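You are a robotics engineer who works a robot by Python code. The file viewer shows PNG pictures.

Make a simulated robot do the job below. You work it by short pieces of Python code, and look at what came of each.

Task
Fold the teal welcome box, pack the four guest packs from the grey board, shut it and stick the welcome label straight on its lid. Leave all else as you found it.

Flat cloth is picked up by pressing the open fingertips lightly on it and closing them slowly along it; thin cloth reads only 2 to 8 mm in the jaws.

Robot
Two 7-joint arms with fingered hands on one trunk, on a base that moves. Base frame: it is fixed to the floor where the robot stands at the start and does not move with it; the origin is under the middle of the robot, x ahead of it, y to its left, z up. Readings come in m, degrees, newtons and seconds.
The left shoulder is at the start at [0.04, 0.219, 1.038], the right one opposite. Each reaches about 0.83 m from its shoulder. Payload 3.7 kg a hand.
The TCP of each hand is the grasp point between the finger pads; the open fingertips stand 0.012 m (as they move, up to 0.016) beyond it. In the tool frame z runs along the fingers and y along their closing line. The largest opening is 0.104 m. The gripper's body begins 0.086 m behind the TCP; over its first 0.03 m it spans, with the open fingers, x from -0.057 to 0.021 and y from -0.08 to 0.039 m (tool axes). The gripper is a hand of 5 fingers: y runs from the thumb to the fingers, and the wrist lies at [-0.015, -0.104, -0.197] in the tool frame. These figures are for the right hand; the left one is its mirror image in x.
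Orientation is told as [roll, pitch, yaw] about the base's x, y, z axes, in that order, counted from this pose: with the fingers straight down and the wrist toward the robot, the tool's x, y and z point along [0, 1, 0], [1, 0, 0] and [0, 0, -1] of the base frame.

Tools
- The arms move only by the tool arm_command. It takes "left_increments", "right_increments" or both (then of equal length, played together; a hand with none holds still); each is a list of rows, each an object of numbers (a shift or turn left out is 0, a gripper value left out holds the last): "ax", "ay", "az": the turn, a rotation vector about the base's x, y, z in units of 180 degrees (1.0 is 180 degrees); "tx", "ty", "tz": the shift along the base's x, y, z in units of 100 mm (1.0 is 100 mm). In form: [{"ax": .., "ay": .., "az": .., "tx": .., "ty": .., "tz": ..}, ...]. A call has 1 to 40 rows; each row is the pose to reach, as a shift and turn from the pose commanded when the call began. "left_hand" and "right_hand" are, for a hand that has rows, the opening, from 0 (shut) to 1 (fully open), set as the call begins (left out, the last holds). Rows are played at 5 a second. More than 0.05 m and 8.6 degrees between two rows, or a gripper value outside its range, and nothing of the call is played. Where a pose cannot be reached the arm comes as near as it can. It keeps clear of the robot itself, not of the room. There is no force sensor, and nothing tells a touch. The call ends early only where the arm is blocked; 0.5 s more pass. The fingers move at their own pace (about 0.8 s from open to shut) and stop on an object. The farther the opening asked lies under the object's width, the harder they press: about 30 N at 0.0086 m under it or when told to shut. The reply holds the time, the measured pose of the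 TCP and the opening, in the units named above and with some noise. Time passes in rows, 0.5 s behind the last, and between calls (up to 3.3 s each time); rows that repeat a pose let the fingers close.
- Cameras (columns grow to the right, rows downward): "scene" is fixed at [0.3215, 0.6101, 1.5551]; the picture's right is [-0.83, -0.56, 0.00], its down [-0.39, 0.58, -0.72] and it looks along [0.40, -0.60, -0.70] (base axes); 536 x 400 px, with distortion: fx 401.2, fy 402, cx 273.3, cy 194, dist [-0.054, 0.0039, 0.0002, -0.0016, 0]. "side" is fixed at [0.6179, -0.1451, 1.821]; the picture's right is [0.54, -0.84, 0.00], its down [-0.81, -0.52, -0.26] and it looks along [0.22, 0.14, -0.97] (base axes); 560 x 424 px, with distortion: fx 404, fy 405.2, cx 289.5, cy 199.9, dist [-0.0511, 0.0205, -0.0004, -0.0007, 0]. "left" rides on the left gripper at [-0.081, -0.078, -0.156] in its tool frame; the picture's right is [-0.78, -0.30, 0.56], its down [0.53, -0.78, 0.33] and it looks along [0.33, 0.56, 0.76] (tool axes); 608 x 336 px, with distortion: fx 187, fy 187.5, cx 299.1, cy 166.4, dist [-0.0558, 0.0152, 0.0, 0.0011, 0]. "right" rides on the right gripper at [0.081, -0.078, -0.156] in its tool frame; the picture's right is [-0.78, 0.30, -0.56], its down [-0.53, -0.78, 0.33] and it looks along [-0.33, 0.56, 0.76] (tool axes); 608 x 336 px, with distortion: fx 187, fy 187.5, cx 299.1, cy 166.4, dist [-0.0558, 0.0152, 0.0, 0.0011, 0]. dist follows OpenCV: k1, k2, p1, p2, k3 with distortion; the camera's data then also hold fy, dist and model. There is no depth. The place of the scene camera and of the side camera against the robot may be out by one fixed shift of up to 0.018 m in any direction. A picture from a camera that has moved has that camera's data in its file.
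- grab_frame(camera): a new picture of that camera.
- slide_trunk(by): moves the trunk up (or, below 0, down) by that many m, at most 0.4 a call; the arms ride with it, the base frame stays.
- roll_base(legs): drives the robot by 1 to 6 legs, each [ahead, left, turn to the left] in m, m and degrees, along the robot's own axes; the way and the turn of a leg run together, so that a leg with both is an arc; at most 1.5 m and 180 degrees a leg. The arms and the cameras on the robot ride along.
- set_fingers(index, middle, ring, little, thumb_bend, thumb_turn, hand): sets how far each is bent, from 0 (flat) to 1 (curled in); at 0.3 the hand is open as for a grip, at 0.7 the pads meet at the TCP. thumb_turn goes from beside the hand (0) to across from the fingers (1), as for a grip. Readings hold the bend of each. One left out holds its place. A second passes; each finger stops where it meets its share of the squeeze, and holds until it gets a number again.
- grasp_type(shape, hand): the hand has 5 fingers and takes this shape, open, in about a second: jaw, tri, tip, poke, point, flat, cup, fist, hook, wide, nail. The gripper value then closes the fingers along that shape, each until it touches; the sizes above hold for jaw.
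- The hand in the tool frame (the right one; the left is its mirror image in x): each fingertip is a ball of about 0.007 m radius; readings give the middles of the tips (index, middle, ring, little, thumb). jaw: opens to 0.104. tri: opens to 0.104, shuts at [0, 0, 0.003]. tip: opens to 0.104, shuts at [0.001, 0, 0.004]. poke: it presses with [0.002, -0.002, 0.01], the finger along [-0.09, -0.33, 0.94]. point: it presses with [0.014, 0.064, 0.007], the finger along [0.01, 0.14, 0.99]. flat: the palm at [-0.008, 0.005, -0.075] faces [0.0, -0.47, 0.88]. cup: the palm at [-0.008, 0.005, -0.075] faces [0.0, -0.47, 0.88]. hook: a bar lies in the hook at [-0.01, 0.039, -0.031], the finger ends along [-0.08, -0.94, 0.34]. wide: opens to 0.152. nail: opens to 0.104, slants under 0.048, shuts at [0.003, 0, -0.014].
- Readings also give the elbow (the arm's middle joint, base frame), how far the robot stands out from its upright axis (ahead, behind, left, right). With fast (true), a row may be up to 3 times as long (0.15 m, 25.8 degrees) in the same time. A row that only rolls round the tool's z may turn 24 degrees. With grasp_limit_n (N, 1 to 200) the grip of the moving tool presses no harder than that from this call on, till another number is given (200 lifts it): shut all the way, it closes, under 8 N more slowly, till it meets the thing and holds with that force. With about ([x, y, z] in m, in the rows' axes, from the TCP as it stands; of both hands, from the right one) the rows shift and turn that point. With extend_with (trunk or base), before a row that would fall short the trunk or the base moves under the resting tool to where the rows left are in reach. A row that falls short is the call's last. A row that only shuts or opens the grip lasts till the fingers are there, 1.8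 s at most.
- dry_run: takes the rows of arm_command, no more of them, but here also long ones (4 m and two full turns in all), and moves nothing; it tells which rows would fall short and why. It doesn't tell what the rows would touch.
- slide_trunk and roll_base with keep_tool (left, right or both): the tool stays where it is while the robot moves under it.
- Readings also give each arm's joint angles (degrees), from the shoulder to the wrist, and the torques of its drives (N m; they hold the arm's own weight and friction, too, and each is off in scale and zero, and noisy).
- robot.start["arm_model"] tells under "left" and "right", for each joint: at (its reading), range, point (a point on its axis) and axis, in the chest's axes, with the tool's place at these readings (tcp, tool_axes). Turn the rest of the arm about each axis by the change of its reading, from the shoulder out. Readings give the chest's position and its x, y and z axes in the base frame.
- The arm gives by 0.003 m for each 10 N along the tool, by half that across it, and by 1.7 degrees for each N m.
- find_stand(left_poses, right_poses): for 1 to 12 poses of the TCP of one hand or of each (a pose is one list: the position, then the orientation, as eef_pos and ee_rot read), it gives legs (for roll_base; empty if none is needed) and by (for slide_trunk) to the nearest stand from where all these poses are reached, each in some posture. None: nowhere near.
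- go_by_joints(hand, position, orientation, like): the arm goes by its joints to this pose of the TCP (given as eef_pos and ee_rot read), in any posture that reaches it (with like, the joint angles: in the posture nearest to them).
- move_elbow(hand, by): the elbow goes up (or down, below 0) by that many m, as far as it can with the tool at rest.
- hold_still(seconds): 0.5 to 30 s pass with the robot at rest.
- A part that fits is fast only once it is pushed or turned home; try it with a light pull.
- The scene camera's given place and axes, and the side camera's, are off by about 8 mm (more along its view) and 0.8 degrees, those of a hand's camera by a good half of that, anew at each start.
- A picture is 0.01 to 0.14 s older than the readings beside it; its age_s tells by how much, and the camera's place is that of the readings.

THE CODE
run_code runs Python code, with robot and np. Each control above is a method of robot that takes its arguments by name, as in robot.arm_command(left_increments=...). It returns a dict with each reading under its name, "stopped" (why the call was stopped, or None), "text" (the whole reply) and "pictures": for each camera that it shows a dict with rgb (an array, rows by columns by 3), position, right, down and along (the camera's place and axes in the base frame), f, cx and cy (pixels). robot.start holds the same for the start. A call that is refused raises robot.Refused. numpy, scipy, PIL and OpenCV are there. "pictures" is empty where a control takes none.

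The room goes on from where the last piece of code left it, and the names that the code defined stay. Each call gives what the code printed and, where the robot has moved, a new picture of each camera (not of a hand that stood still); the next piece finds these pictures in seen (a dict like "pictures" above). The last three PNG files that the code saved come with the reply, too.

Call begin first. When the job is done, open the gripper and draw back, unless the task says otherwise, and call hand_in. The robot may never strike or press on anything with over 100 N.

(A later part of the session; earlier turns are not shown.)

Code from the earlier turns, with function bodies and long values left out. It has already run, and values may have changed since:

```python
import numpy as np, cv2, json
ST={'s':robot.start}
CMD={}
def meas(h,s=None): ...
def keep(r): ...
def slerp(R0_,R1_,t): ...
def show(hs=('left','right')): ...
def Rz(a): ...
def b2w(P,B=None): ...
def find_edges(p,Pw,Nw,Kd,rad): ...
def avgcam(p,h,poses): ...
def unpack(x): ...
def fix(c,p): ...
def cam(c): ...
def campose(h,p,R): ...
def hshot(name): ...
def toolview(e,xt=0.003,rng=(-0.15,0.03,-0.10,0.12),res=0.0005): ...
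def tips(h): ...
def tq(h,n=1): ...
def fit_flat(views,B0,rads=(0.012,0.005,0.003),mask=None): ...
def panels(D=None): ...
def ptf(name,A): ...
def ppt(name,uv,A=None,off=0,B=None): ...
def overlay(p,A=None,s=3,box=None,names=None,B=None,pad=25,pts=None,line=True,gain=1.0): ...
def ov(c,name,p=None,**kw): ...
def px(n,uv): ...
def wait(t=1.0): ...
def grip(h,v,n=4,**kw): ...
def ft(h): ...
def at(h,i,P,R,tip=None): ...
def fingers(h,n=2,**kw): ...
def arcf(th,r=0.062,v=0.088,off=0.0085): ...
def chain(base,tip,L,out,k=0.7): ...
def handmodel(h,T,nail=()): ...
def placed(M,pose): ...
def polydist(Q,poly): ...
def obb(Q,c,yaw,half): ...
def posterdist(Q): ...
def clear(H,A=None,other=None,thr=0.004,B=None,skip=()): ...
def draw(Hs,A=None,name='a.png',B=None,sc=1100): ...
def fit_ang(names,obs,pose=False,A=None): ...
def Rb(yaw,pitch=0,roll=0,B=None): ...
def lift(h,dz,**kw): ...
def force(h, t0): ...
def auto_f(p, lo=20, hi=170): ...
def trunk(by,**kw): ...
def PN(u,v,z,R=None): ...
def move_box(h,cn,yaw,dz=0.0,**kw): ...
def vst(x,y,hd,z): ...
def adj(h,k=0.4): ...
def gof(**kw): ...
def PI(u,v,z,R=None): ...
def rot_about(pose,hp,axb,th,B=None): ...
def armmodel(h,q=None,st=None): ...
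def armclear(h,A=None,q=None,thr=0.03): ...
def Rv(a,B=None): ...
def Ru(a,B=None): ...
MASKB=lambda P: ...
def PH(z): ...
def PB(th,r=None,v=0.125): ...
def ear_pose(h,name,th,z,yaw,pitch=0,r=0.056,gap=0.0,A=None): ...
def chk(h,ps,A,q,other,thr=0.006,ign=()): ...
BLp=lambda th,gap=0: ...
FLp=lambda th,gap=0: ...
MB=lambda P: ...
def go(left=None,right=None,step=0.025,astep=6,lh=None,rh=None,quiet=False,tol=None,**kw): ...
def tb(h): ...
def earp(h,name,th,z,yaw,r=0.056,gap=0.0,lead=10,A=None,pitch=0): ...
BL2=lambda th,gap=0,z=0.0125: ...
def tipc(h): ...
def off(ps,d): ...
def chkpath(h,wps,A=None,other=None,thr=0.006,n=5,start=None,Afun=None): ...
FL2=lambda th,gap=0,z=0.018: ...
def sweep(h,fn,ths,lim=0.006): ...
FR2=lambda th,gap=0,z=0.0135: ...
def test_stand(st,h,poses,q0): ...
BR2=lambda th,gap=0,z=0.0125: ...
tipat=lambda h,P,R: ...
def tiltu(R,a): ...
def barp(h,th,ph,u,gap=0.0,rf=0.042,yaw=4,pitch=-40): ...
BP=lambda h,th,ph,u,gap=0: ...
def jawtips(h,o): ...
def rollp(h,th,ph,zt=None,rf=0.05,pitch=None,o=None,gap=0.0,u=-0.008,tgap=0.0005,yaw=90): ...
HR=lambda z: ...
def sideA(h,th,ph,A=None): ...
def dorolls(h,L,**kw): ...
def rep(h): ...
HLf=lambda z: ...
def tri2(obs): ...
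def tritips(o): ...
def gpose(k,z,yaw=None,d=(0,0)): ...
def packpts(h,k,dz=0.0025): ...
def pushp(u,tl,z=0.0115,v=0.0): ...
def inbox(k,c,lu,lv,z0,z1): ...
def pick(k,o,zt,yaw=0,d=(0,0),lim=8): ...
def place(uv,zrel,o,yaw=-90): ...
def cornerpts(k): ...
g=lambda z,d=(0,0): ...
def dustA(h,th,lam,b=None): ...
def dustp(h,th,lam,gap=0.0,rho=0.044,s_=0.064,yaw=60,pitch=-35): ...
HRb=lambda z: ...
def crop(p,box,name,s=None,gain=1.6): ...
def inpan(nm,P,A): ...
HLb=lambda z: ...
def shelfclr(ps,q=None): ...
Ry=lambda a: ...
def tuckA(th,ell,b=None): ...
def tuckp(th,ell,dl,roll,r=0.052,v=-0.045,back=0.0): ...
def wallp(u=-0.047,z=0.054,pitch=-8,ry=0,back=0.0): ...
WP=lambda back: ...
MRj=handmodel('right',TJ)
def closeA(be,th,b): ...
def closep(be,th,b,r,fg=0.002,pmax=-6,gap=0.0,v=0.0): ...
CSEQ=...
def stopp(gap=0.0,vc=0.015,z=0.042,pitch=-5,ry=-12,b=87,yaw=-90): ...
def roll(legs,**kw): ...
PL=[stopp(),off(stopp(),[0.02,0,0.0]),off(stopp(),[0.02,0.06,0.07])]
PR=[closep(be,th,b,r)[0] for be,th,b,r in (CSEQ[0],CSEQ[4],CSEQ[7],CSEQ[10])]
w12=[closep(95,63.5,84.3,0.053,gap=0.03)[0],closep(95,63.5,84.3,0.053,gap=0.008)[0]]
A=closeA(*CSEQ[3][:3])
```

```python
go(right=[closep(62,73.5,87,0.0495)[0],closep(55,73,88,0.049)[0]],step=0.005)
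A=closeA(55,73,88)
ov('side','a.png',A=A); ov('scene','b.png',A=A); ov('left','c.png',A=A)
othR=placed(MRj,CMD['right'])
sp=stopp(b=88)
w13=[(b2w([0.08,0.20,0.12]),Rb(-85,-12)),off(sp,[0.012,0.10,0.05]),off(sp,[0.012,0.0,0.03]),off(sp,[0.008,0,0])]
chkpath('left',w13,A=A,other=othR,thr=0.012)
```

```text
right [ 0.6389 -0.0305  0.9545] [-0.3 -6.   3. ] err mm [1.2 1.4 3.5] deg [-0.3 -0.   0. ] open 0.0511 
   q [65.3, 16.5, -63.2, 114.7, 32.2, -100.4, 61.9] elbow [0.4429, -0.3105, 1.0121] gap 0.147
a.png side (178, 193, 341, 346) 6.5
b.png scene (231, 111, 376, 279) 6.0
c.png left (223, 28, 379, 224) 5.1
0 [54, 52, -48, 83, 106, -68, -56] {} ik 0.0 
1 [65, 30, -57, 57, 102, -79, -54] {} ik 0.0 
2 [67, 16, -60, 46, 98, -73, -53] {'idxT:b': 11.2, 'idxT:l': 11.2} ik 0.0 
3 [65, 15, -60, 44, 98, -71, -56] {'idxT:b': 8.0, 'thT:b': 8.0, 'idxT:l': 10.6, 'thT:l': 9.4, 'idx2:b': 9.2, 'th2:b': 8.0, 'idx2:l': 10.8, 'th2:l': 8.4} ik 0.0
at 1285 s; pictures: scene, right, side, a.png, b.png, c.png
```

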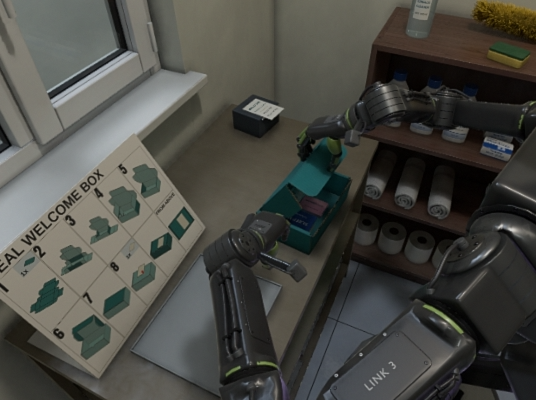

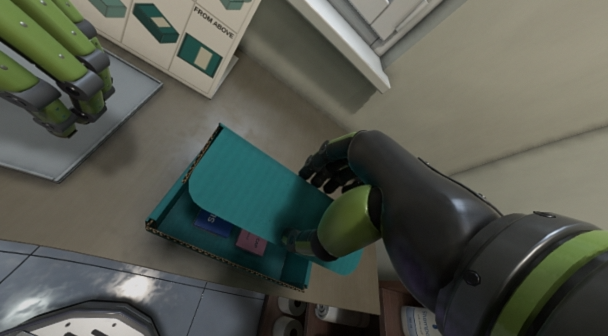

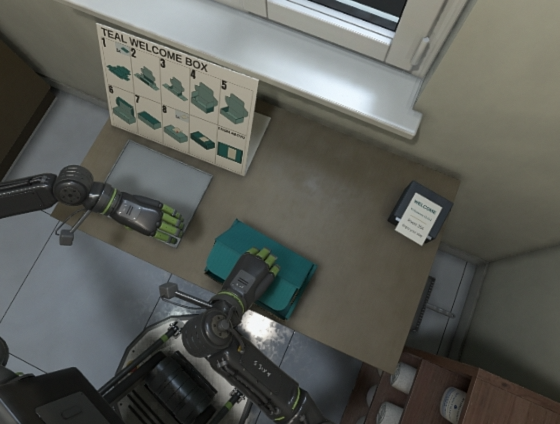

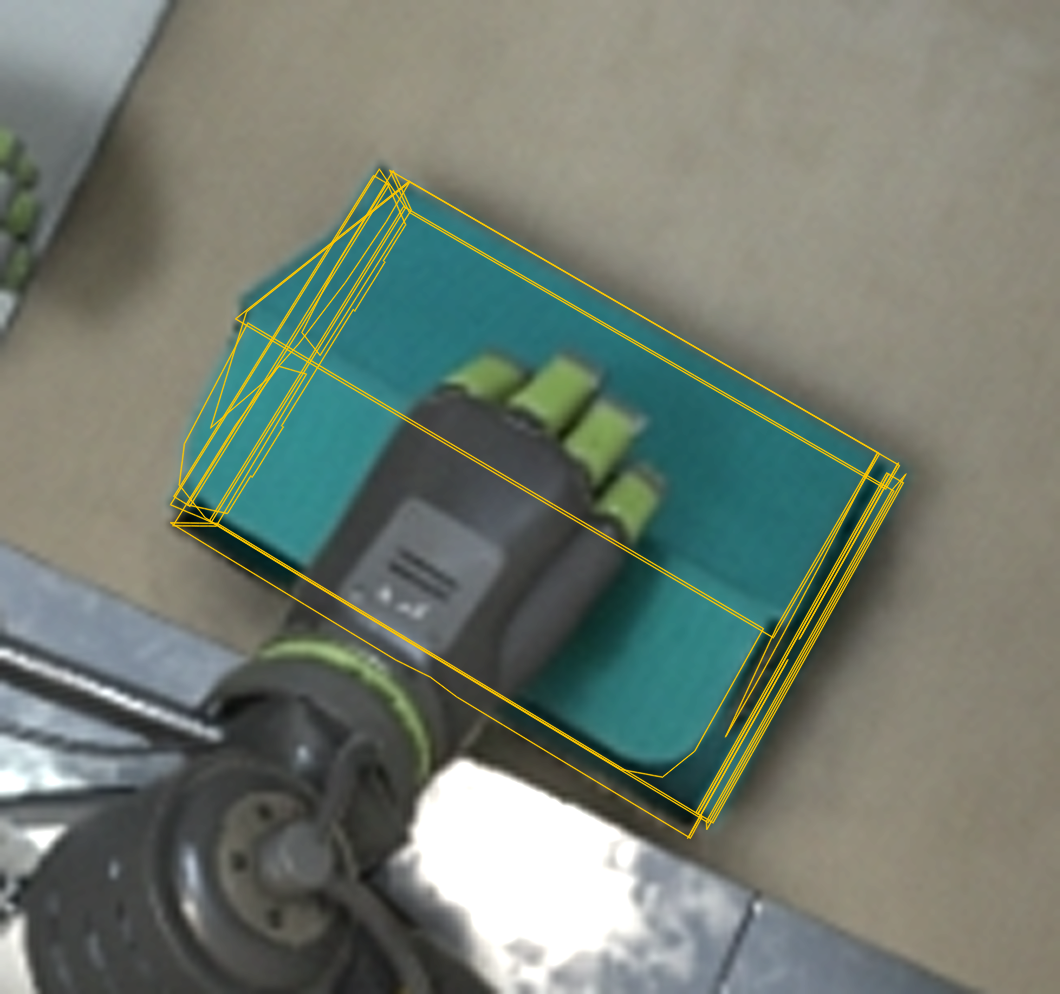

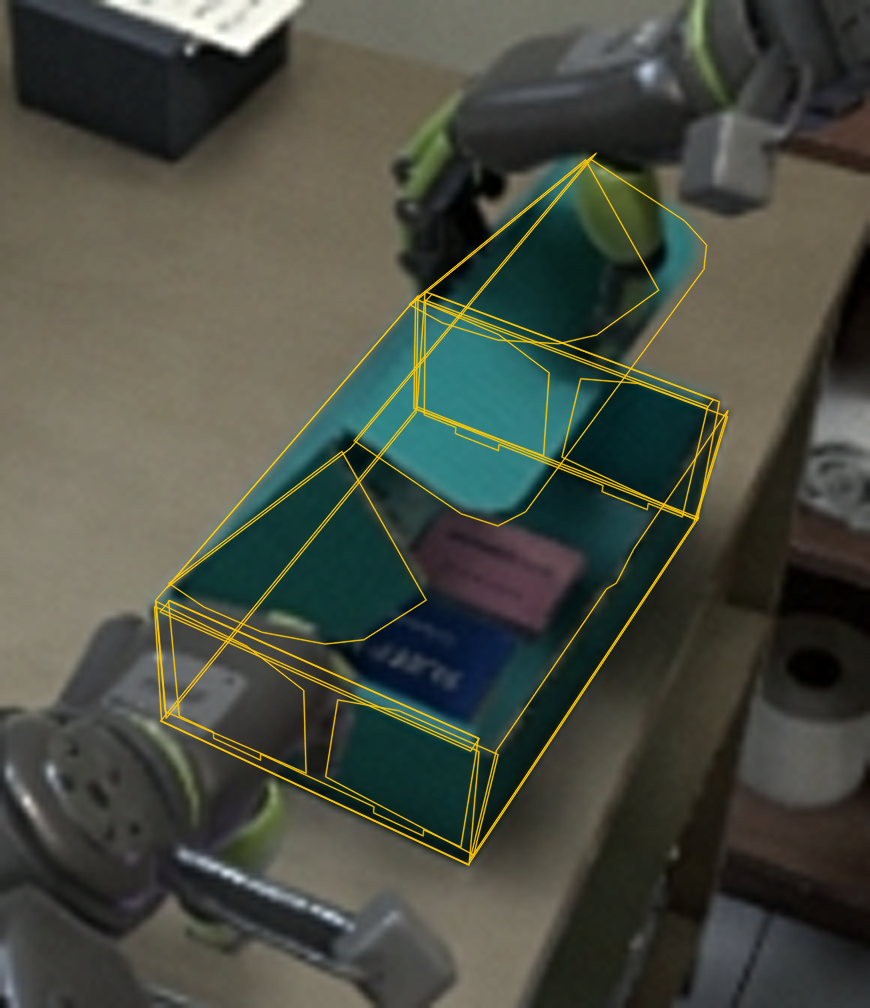

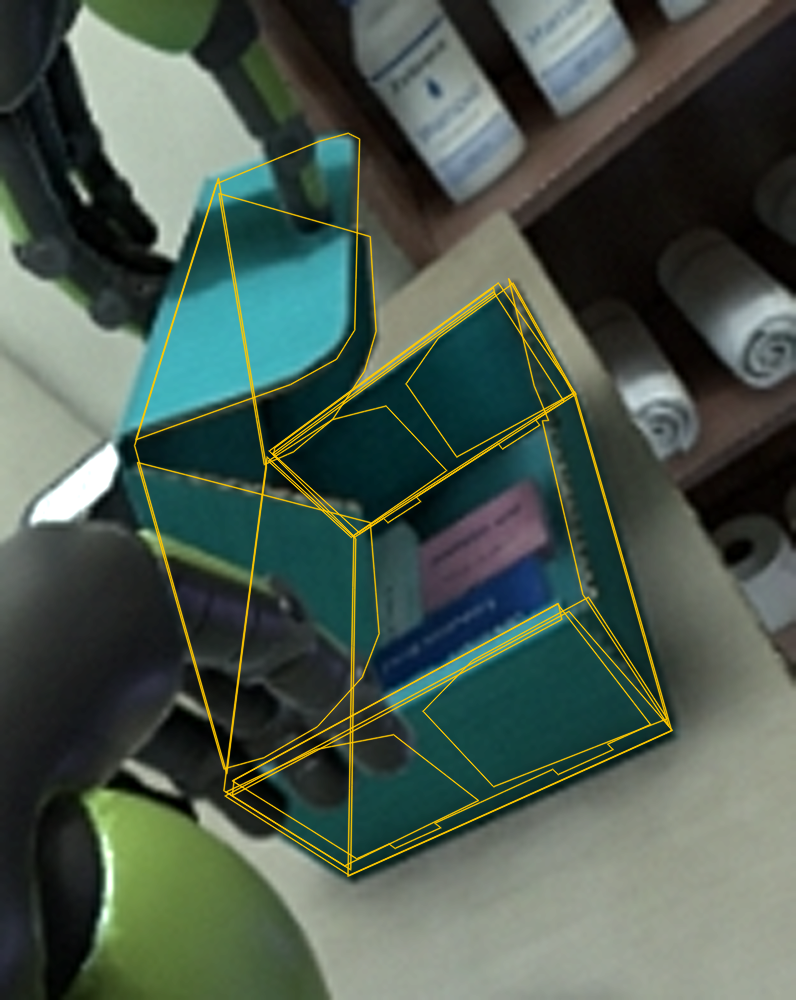

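```python
go(left=w13,step=0.02)
print(tb('left')[[0,4]].round(4), tb('right')[[0,1,4]].round(4))
A=closeA(57,74,88)
ov('left','a.png',A=A,line=False); ov('right','b.png',A=A); ov('side','c.png',A=A,line=False)
```

```text
left [ 0.7567 -0.0068  0.8089] [-11.9  -5.1 -84.1] err mm [0.  3.7 0.9] deg [-0.1 -0.1 -0.1] open 0.0522 
   q [63.6, 15.4, -56.8, 45.5, 95.5, -72.2, -55.0] elbow [0.5437, 0.2626, 1.0085] 
[[ 0.0914 -0.0142  0.0449]
 [ 0.0935  0.0519  0.0382]] [[ 0.0083  0.0059  0.1872]
 [ 0.0083 -0.0096  0.1868]
 [-0.0562  0.0003  0.1821]]
a.png left (258, 0, 608, 336) 3.0
b.png right (122, 99, 396, 316) 4.4
c.png side (178, 193, 341, 346) 6.5
at 1289 s; pictures: scene, left, side, a.png, b.png, c.png
```

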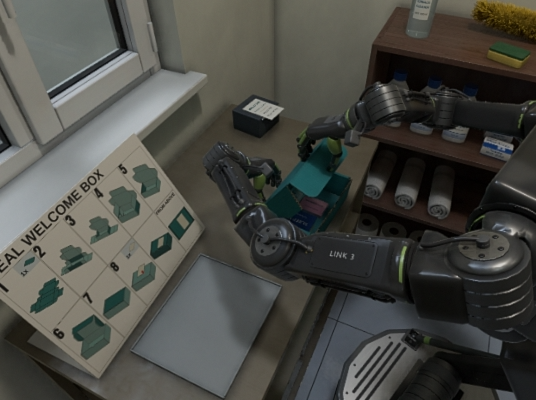

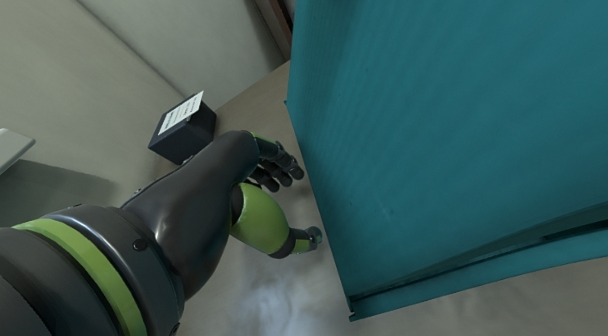

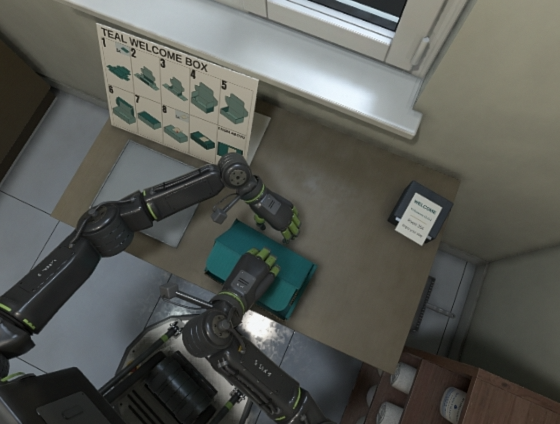

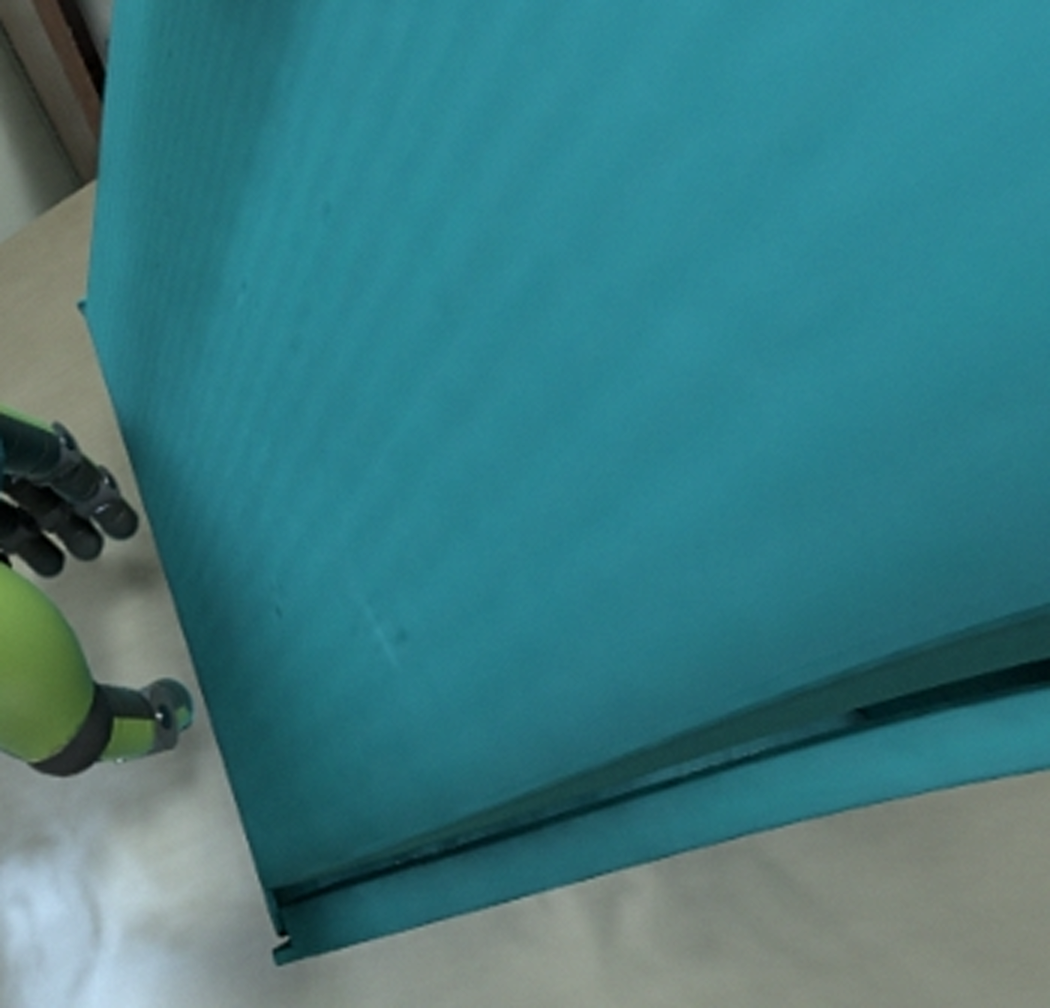

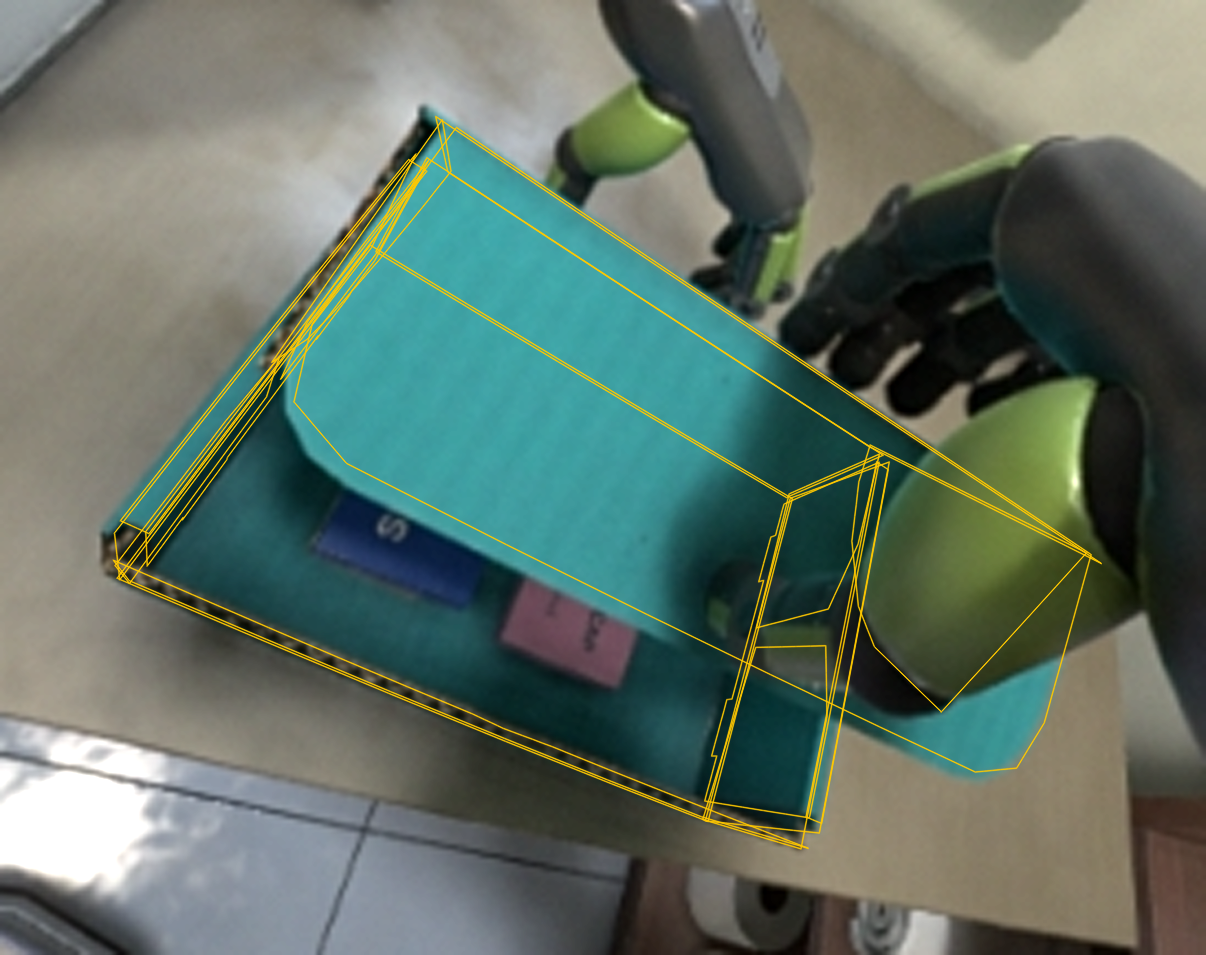

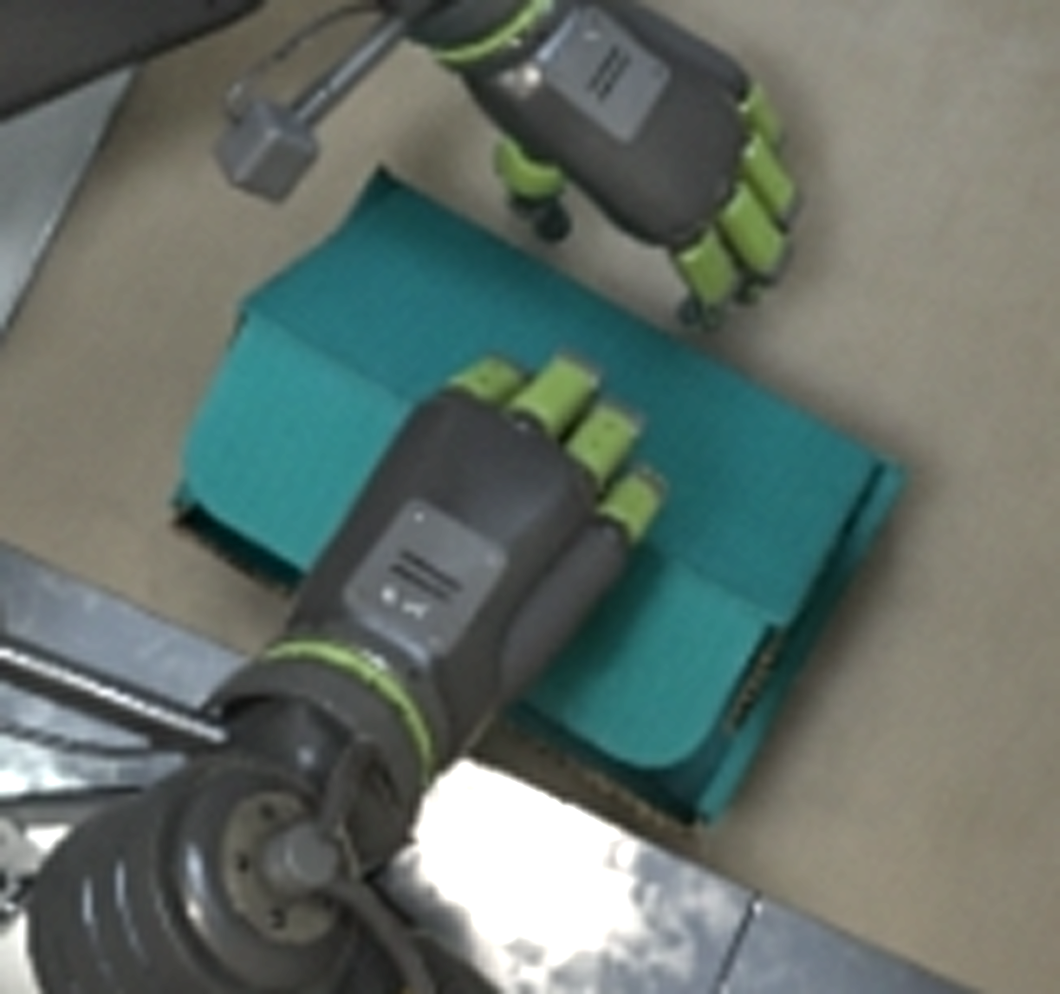

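```python
go(left=off(sp,[0.0005,0,0]),step=0.003); print(tb('left')[[0,4]].round(4))
go(right=[closep(48,78,88,0.048)[0],closep(42,85,88,0.047)[0],closep(37,92,88,0.046)[0]],step=0.004,astep=3,tol=0.012)
wait(0.5); print(tb('left')[[0,4]].round(4), tb('right')[[0,1,4]].round(4))
A=closeA(37,92,88)
ov('left','a.png',A=A); ov('right','b.png',A=A); ov('side','c.png',A=A)
```

```text
left [ 0.7494 -0.0101  0.8087] [-11.8  -5.1 -84.1] err mm [0.2 0.8 0.7] deg [-0.1 -0.2 -0.1] open 0.0522 
   q [63.5, 17.2, -59.3, 49.4, 97.1, -70.6, -52.8] elbow [0.5412, 0.2717, 1.006] 
[[ 0.0839 -0.0171  0.0447]
 [ 0.0861  0.049   0.038 ]]
right [ 0.6157 -0.0321  0.9079] [ -0.2 -27.1   3. ] err mm [-1.4  0.9  2.5] deg [-0.2  0.4 -0. ] open 0.0494 
   q [54.6, 23.9, -78.5, 127.8, -2.2, -91.5, 72.9] elbow [0.4001, -0.3387, 0.9663] gap 0.127
[[ 0.084  -0.0185  0.0447]
 [ 0.0861  0.049   0.0379]] [[-0.0153  0.0066  0.1542]
 [-0.0155 -0.0104  0.1548]
 [-0.0732  0.0003  0.126 ]]
a.png left (253, 0, 608, 336) 3.0
b.png right (103, 101, 403, 335) 4.0
c.png side (178, 193, 341, 346) 6.5
at 1294 s; pictures: scene, right, left, side, a.png, b.png, c.png
```

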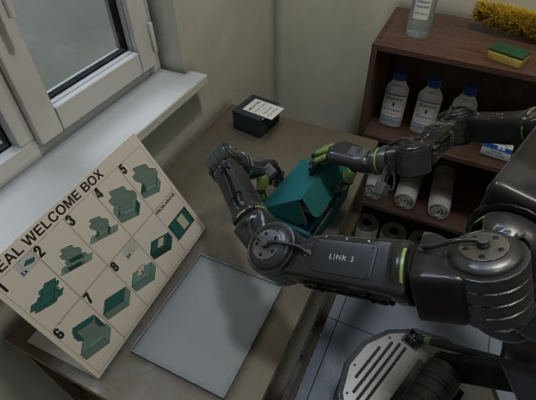

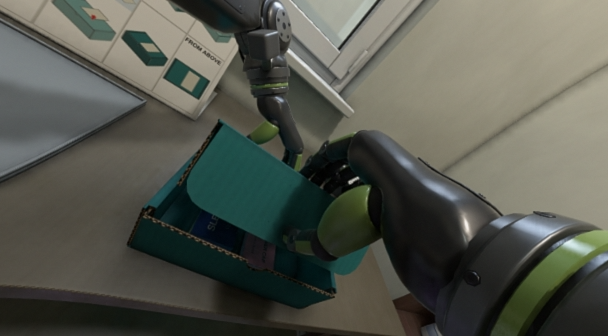

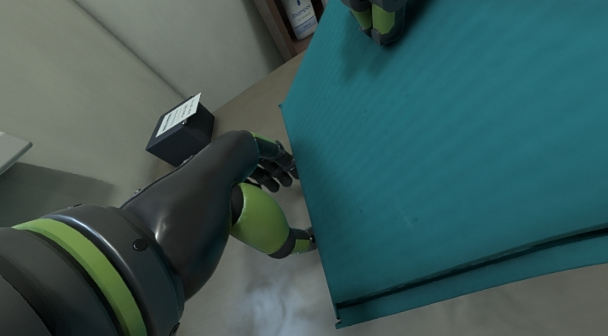

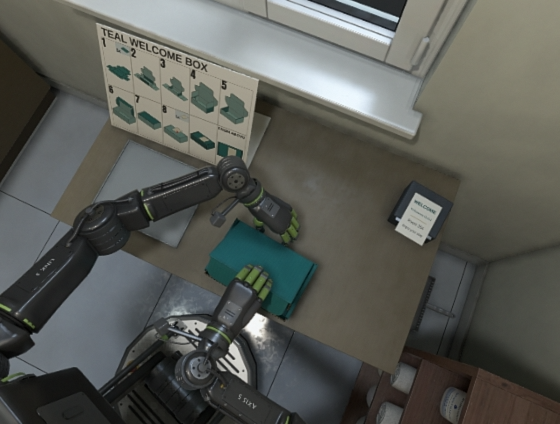

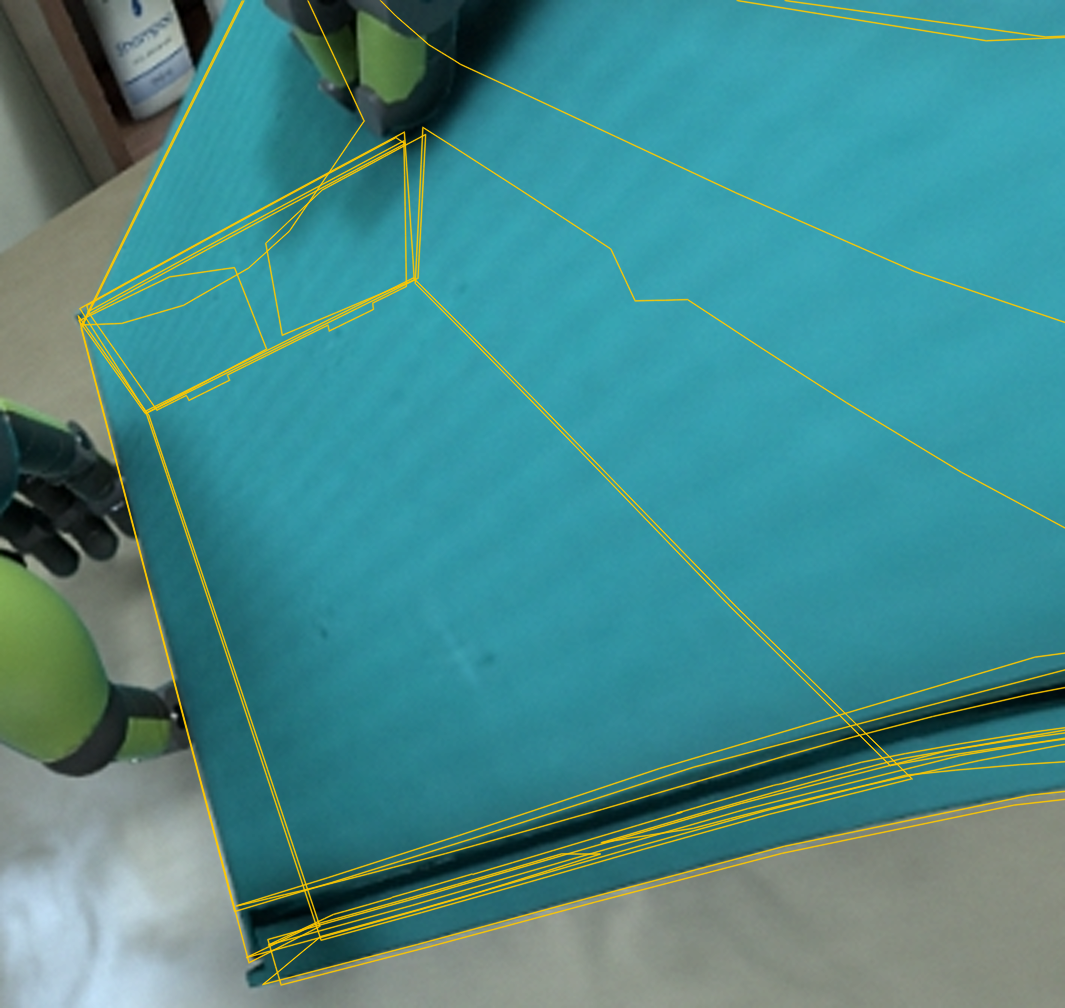

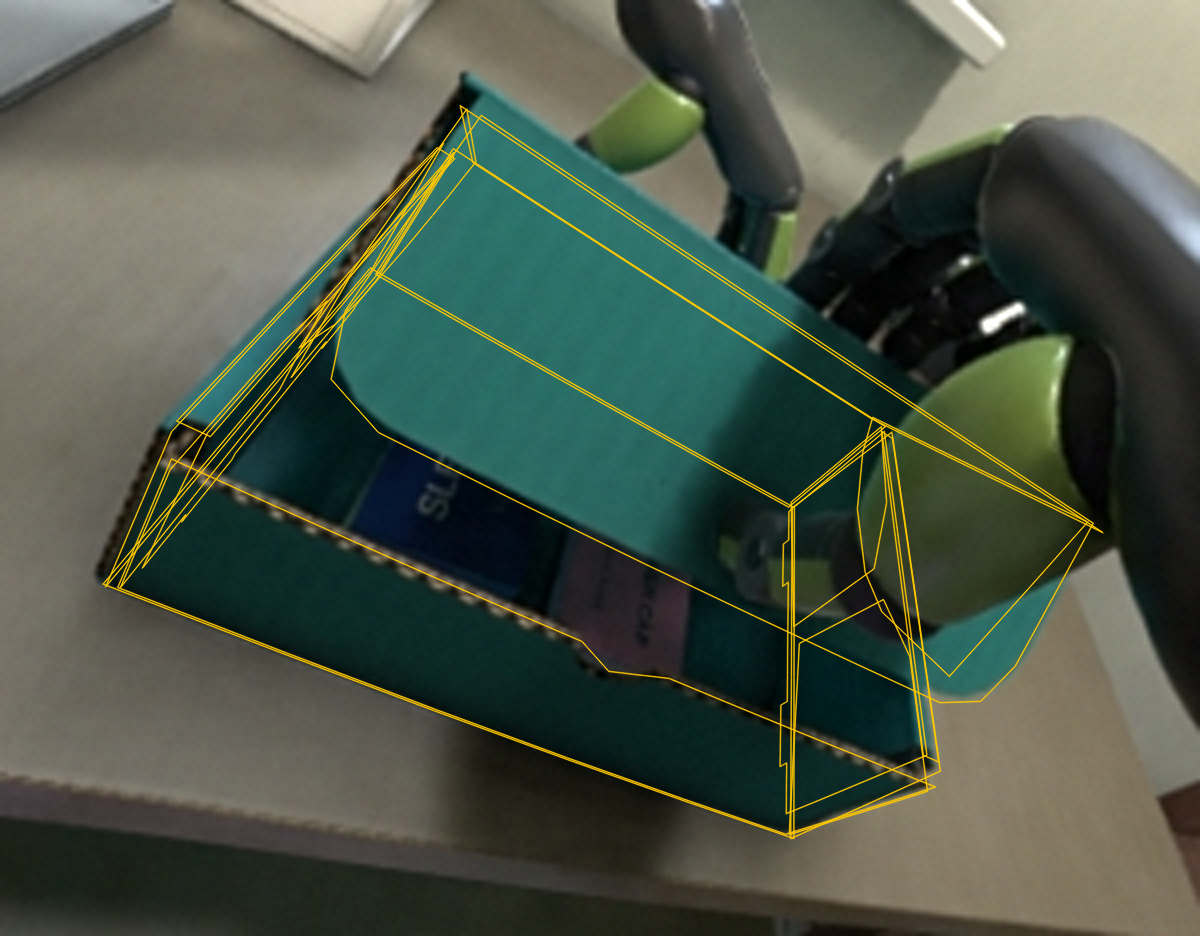

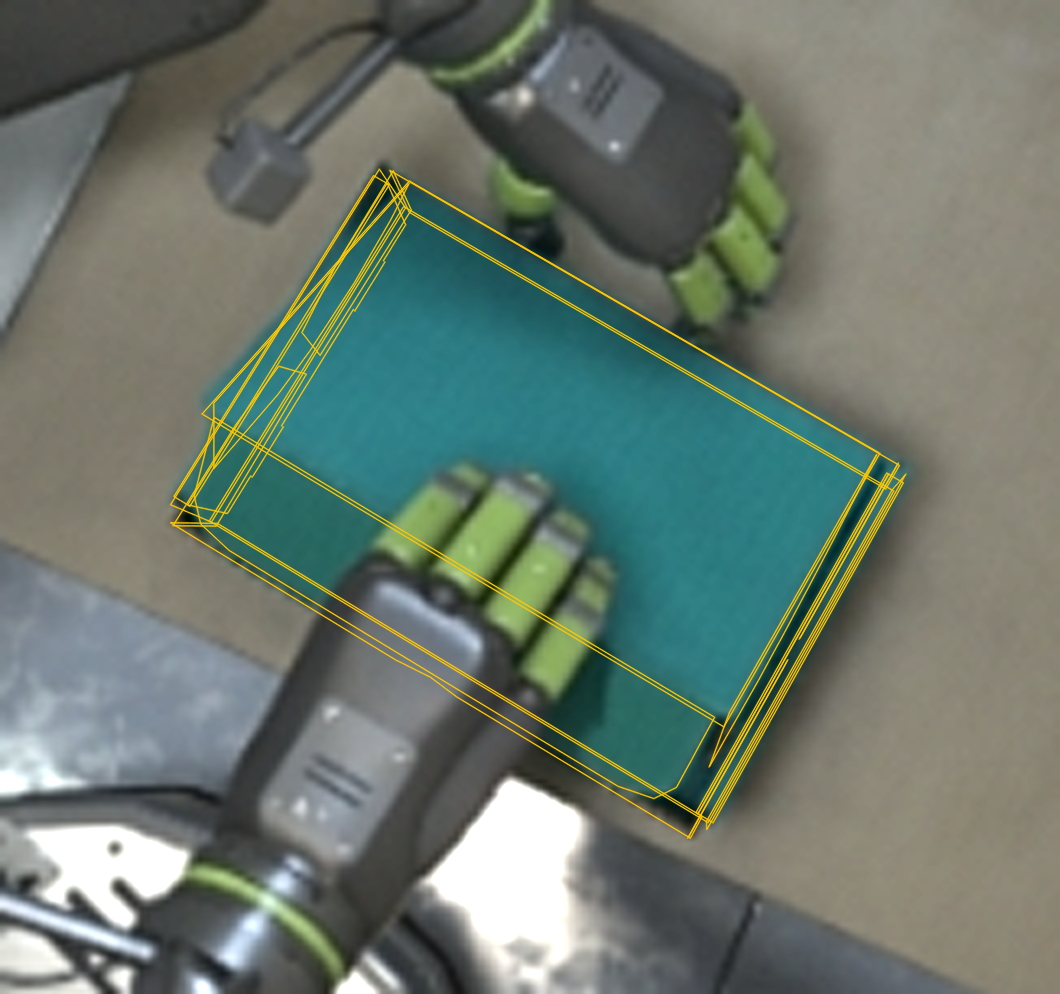

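```python
go(right=[closep(33,98,88,0.046)[0],closep(29,102,88,0.046)[0]],step=0.003,astep=3,tol=0.012)
wait(0.5); print(tb('left')[[0,4]].round(4), tb('right')[[0,1,4]].round(4))
A=closeA(30.5,100,88)
ov('scene','a.png',A=A,box=(250,140,370,260),line=False); ov('right','b.png',A=A); ov('side','c.png',A=A,line=False)
```

```text
right [ 0.6146 -0.0341  0.8865] [  0.  -36.1   2.9] err mm [-0.4 -1.   2.4] deg [-0.   0.4 -0. ] open 0.05 
   q [49.1, 26.2, -84.8, 126.9, -19.9, -86.1, 78.1] elbow [0.3761, -0.3461, 0.9457] gap 0.124
[[ 0.0839 -0.0184  0.0446]
 [ 0.086   0.0491  0.0378]] [[-0.0191  0.0034  0.1371]
 [-0.0195 -0.0123  0.1379]
 [-0.072  -0.0016  0.1005]]
a.png scene (250, 140, 370, 260) 8
b.png right (94, 96, 408, 336) 3.8
c.png side (178, 193, 341, 346) 6.5
at 1297 s; pictures: scene, right, side, a.png, b.png, c.png
```

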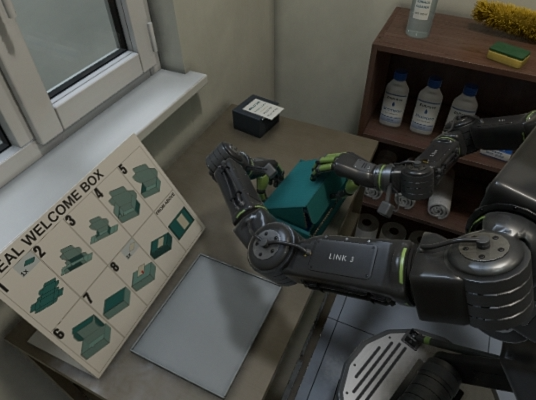

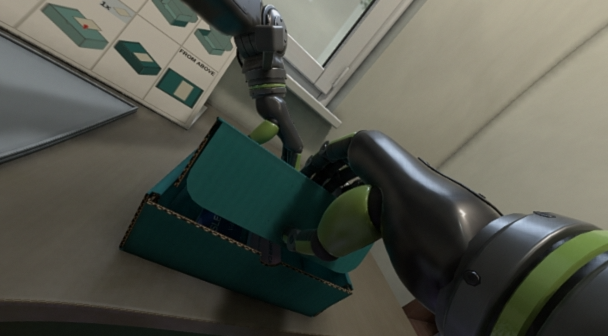

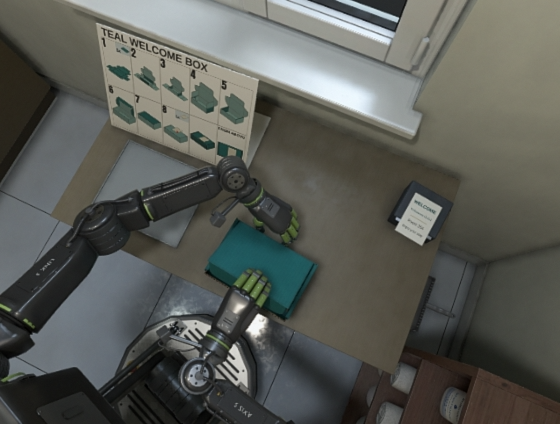

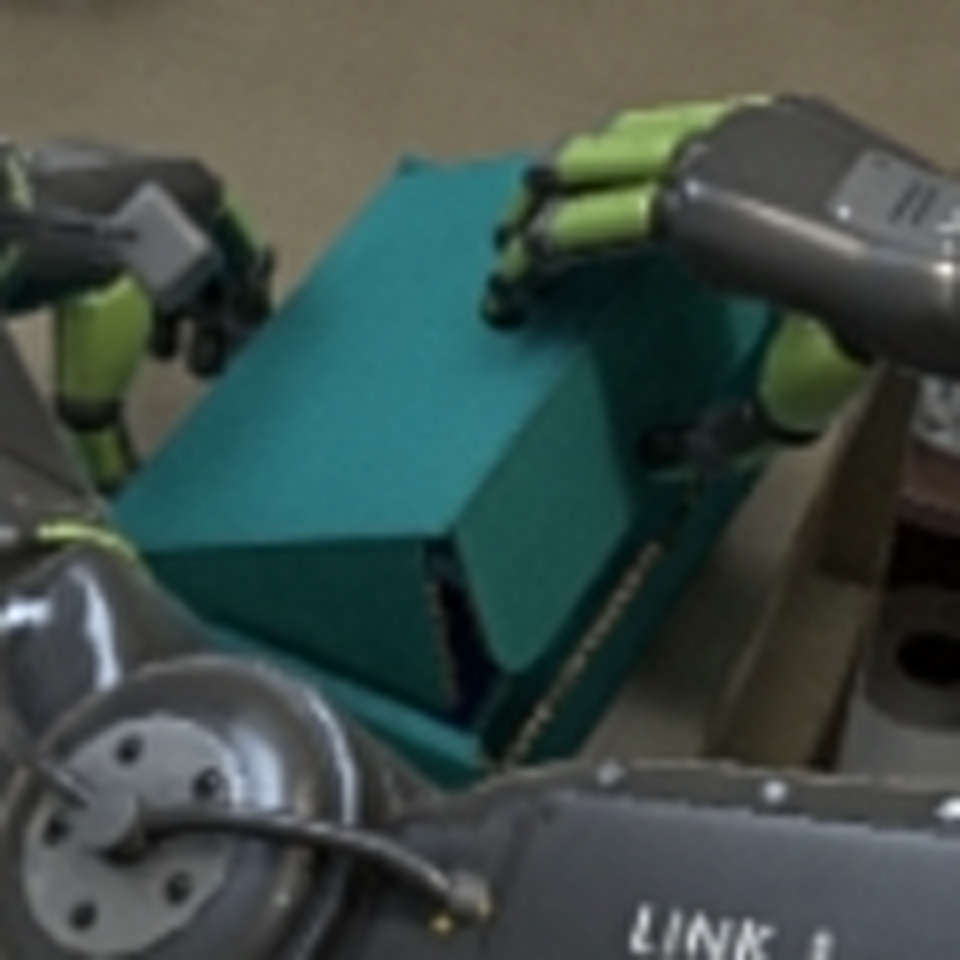

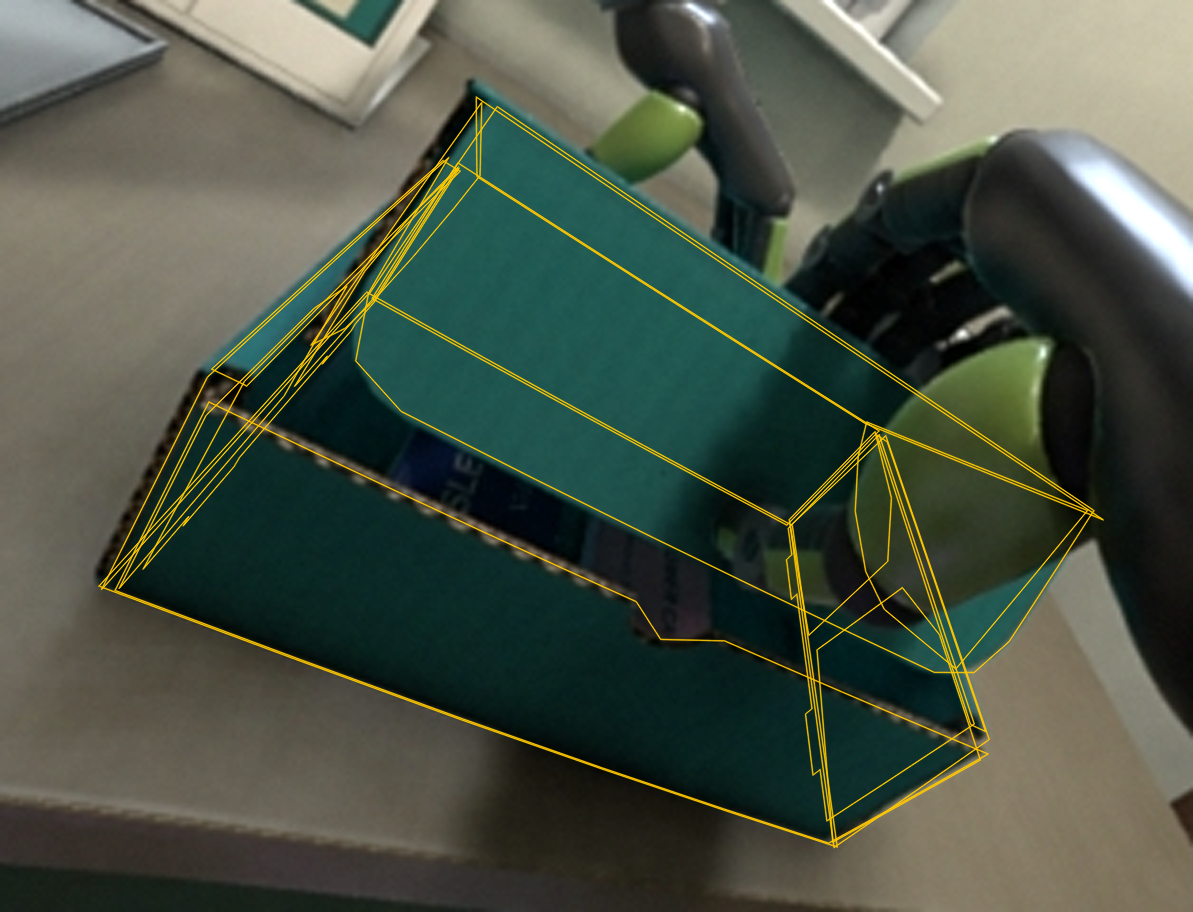

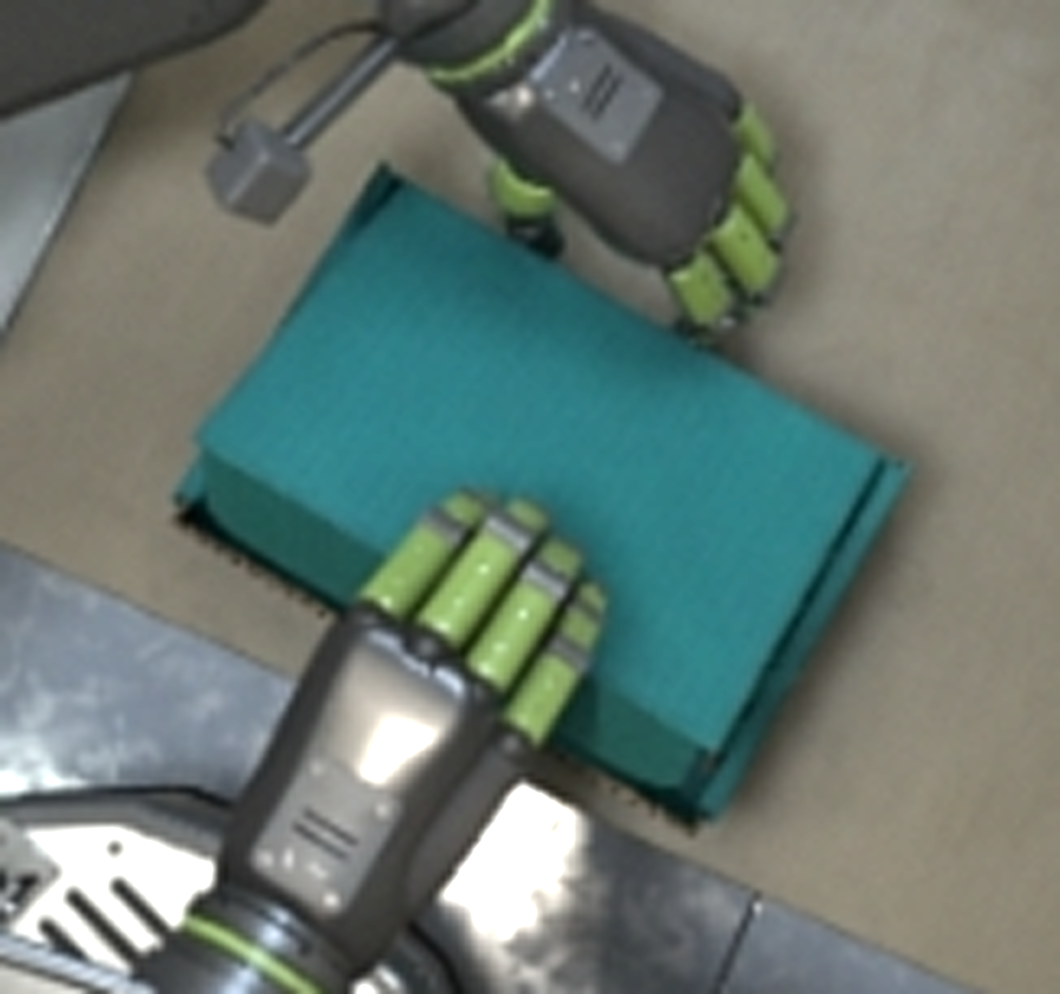

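```python
go(right=[closep(25,102,88,0.046)[0],closep(21.5,101,88,0.046)[0]],step=0.003,astep=3,tol=0.012)
wait(0.5); print(tb('left')[[0,4]].round(4), tb('right')[[0,1,4]].round(4))
A=closeA(23,99.5,88)
ov('scene','a.png',A=A,box=(250,140,370,260),line=False); ov('right','b.png',A=A,line=False); ov('side','c.png',A=A,line=False)
```

```text
right [ 0.6088 -0.034   0.8694] [ -0.1 -43.9   2.7] err mm [-0.1 -0.6  1.4] deg [-0.1  0.1 -0.3] open 0.0503 
   q [45.2, 27.3, -90.4, 124.2, -35.2, -83.5, 84.2] elbow [0.3581, -0.3457, 0.9328] gap 0.128
[[ 0.0845 -0.0174  0.0443]
 [ 0.0864  0.049   0.0382]] [[-0.0269  0.0037  0.124 ]
 [-0.0274 -0.012   0.1248]
 [-0.0744 -0.0011  0.0806]]
a.png scene (250, 140, 370, 260) 8
b.png right (93, 95, 408, 336) 3.8
c.png side (178, 193, 341, 346) 6.5
at 1299 s; pictures: scene, right, side, a.png, b.png, c.png
```

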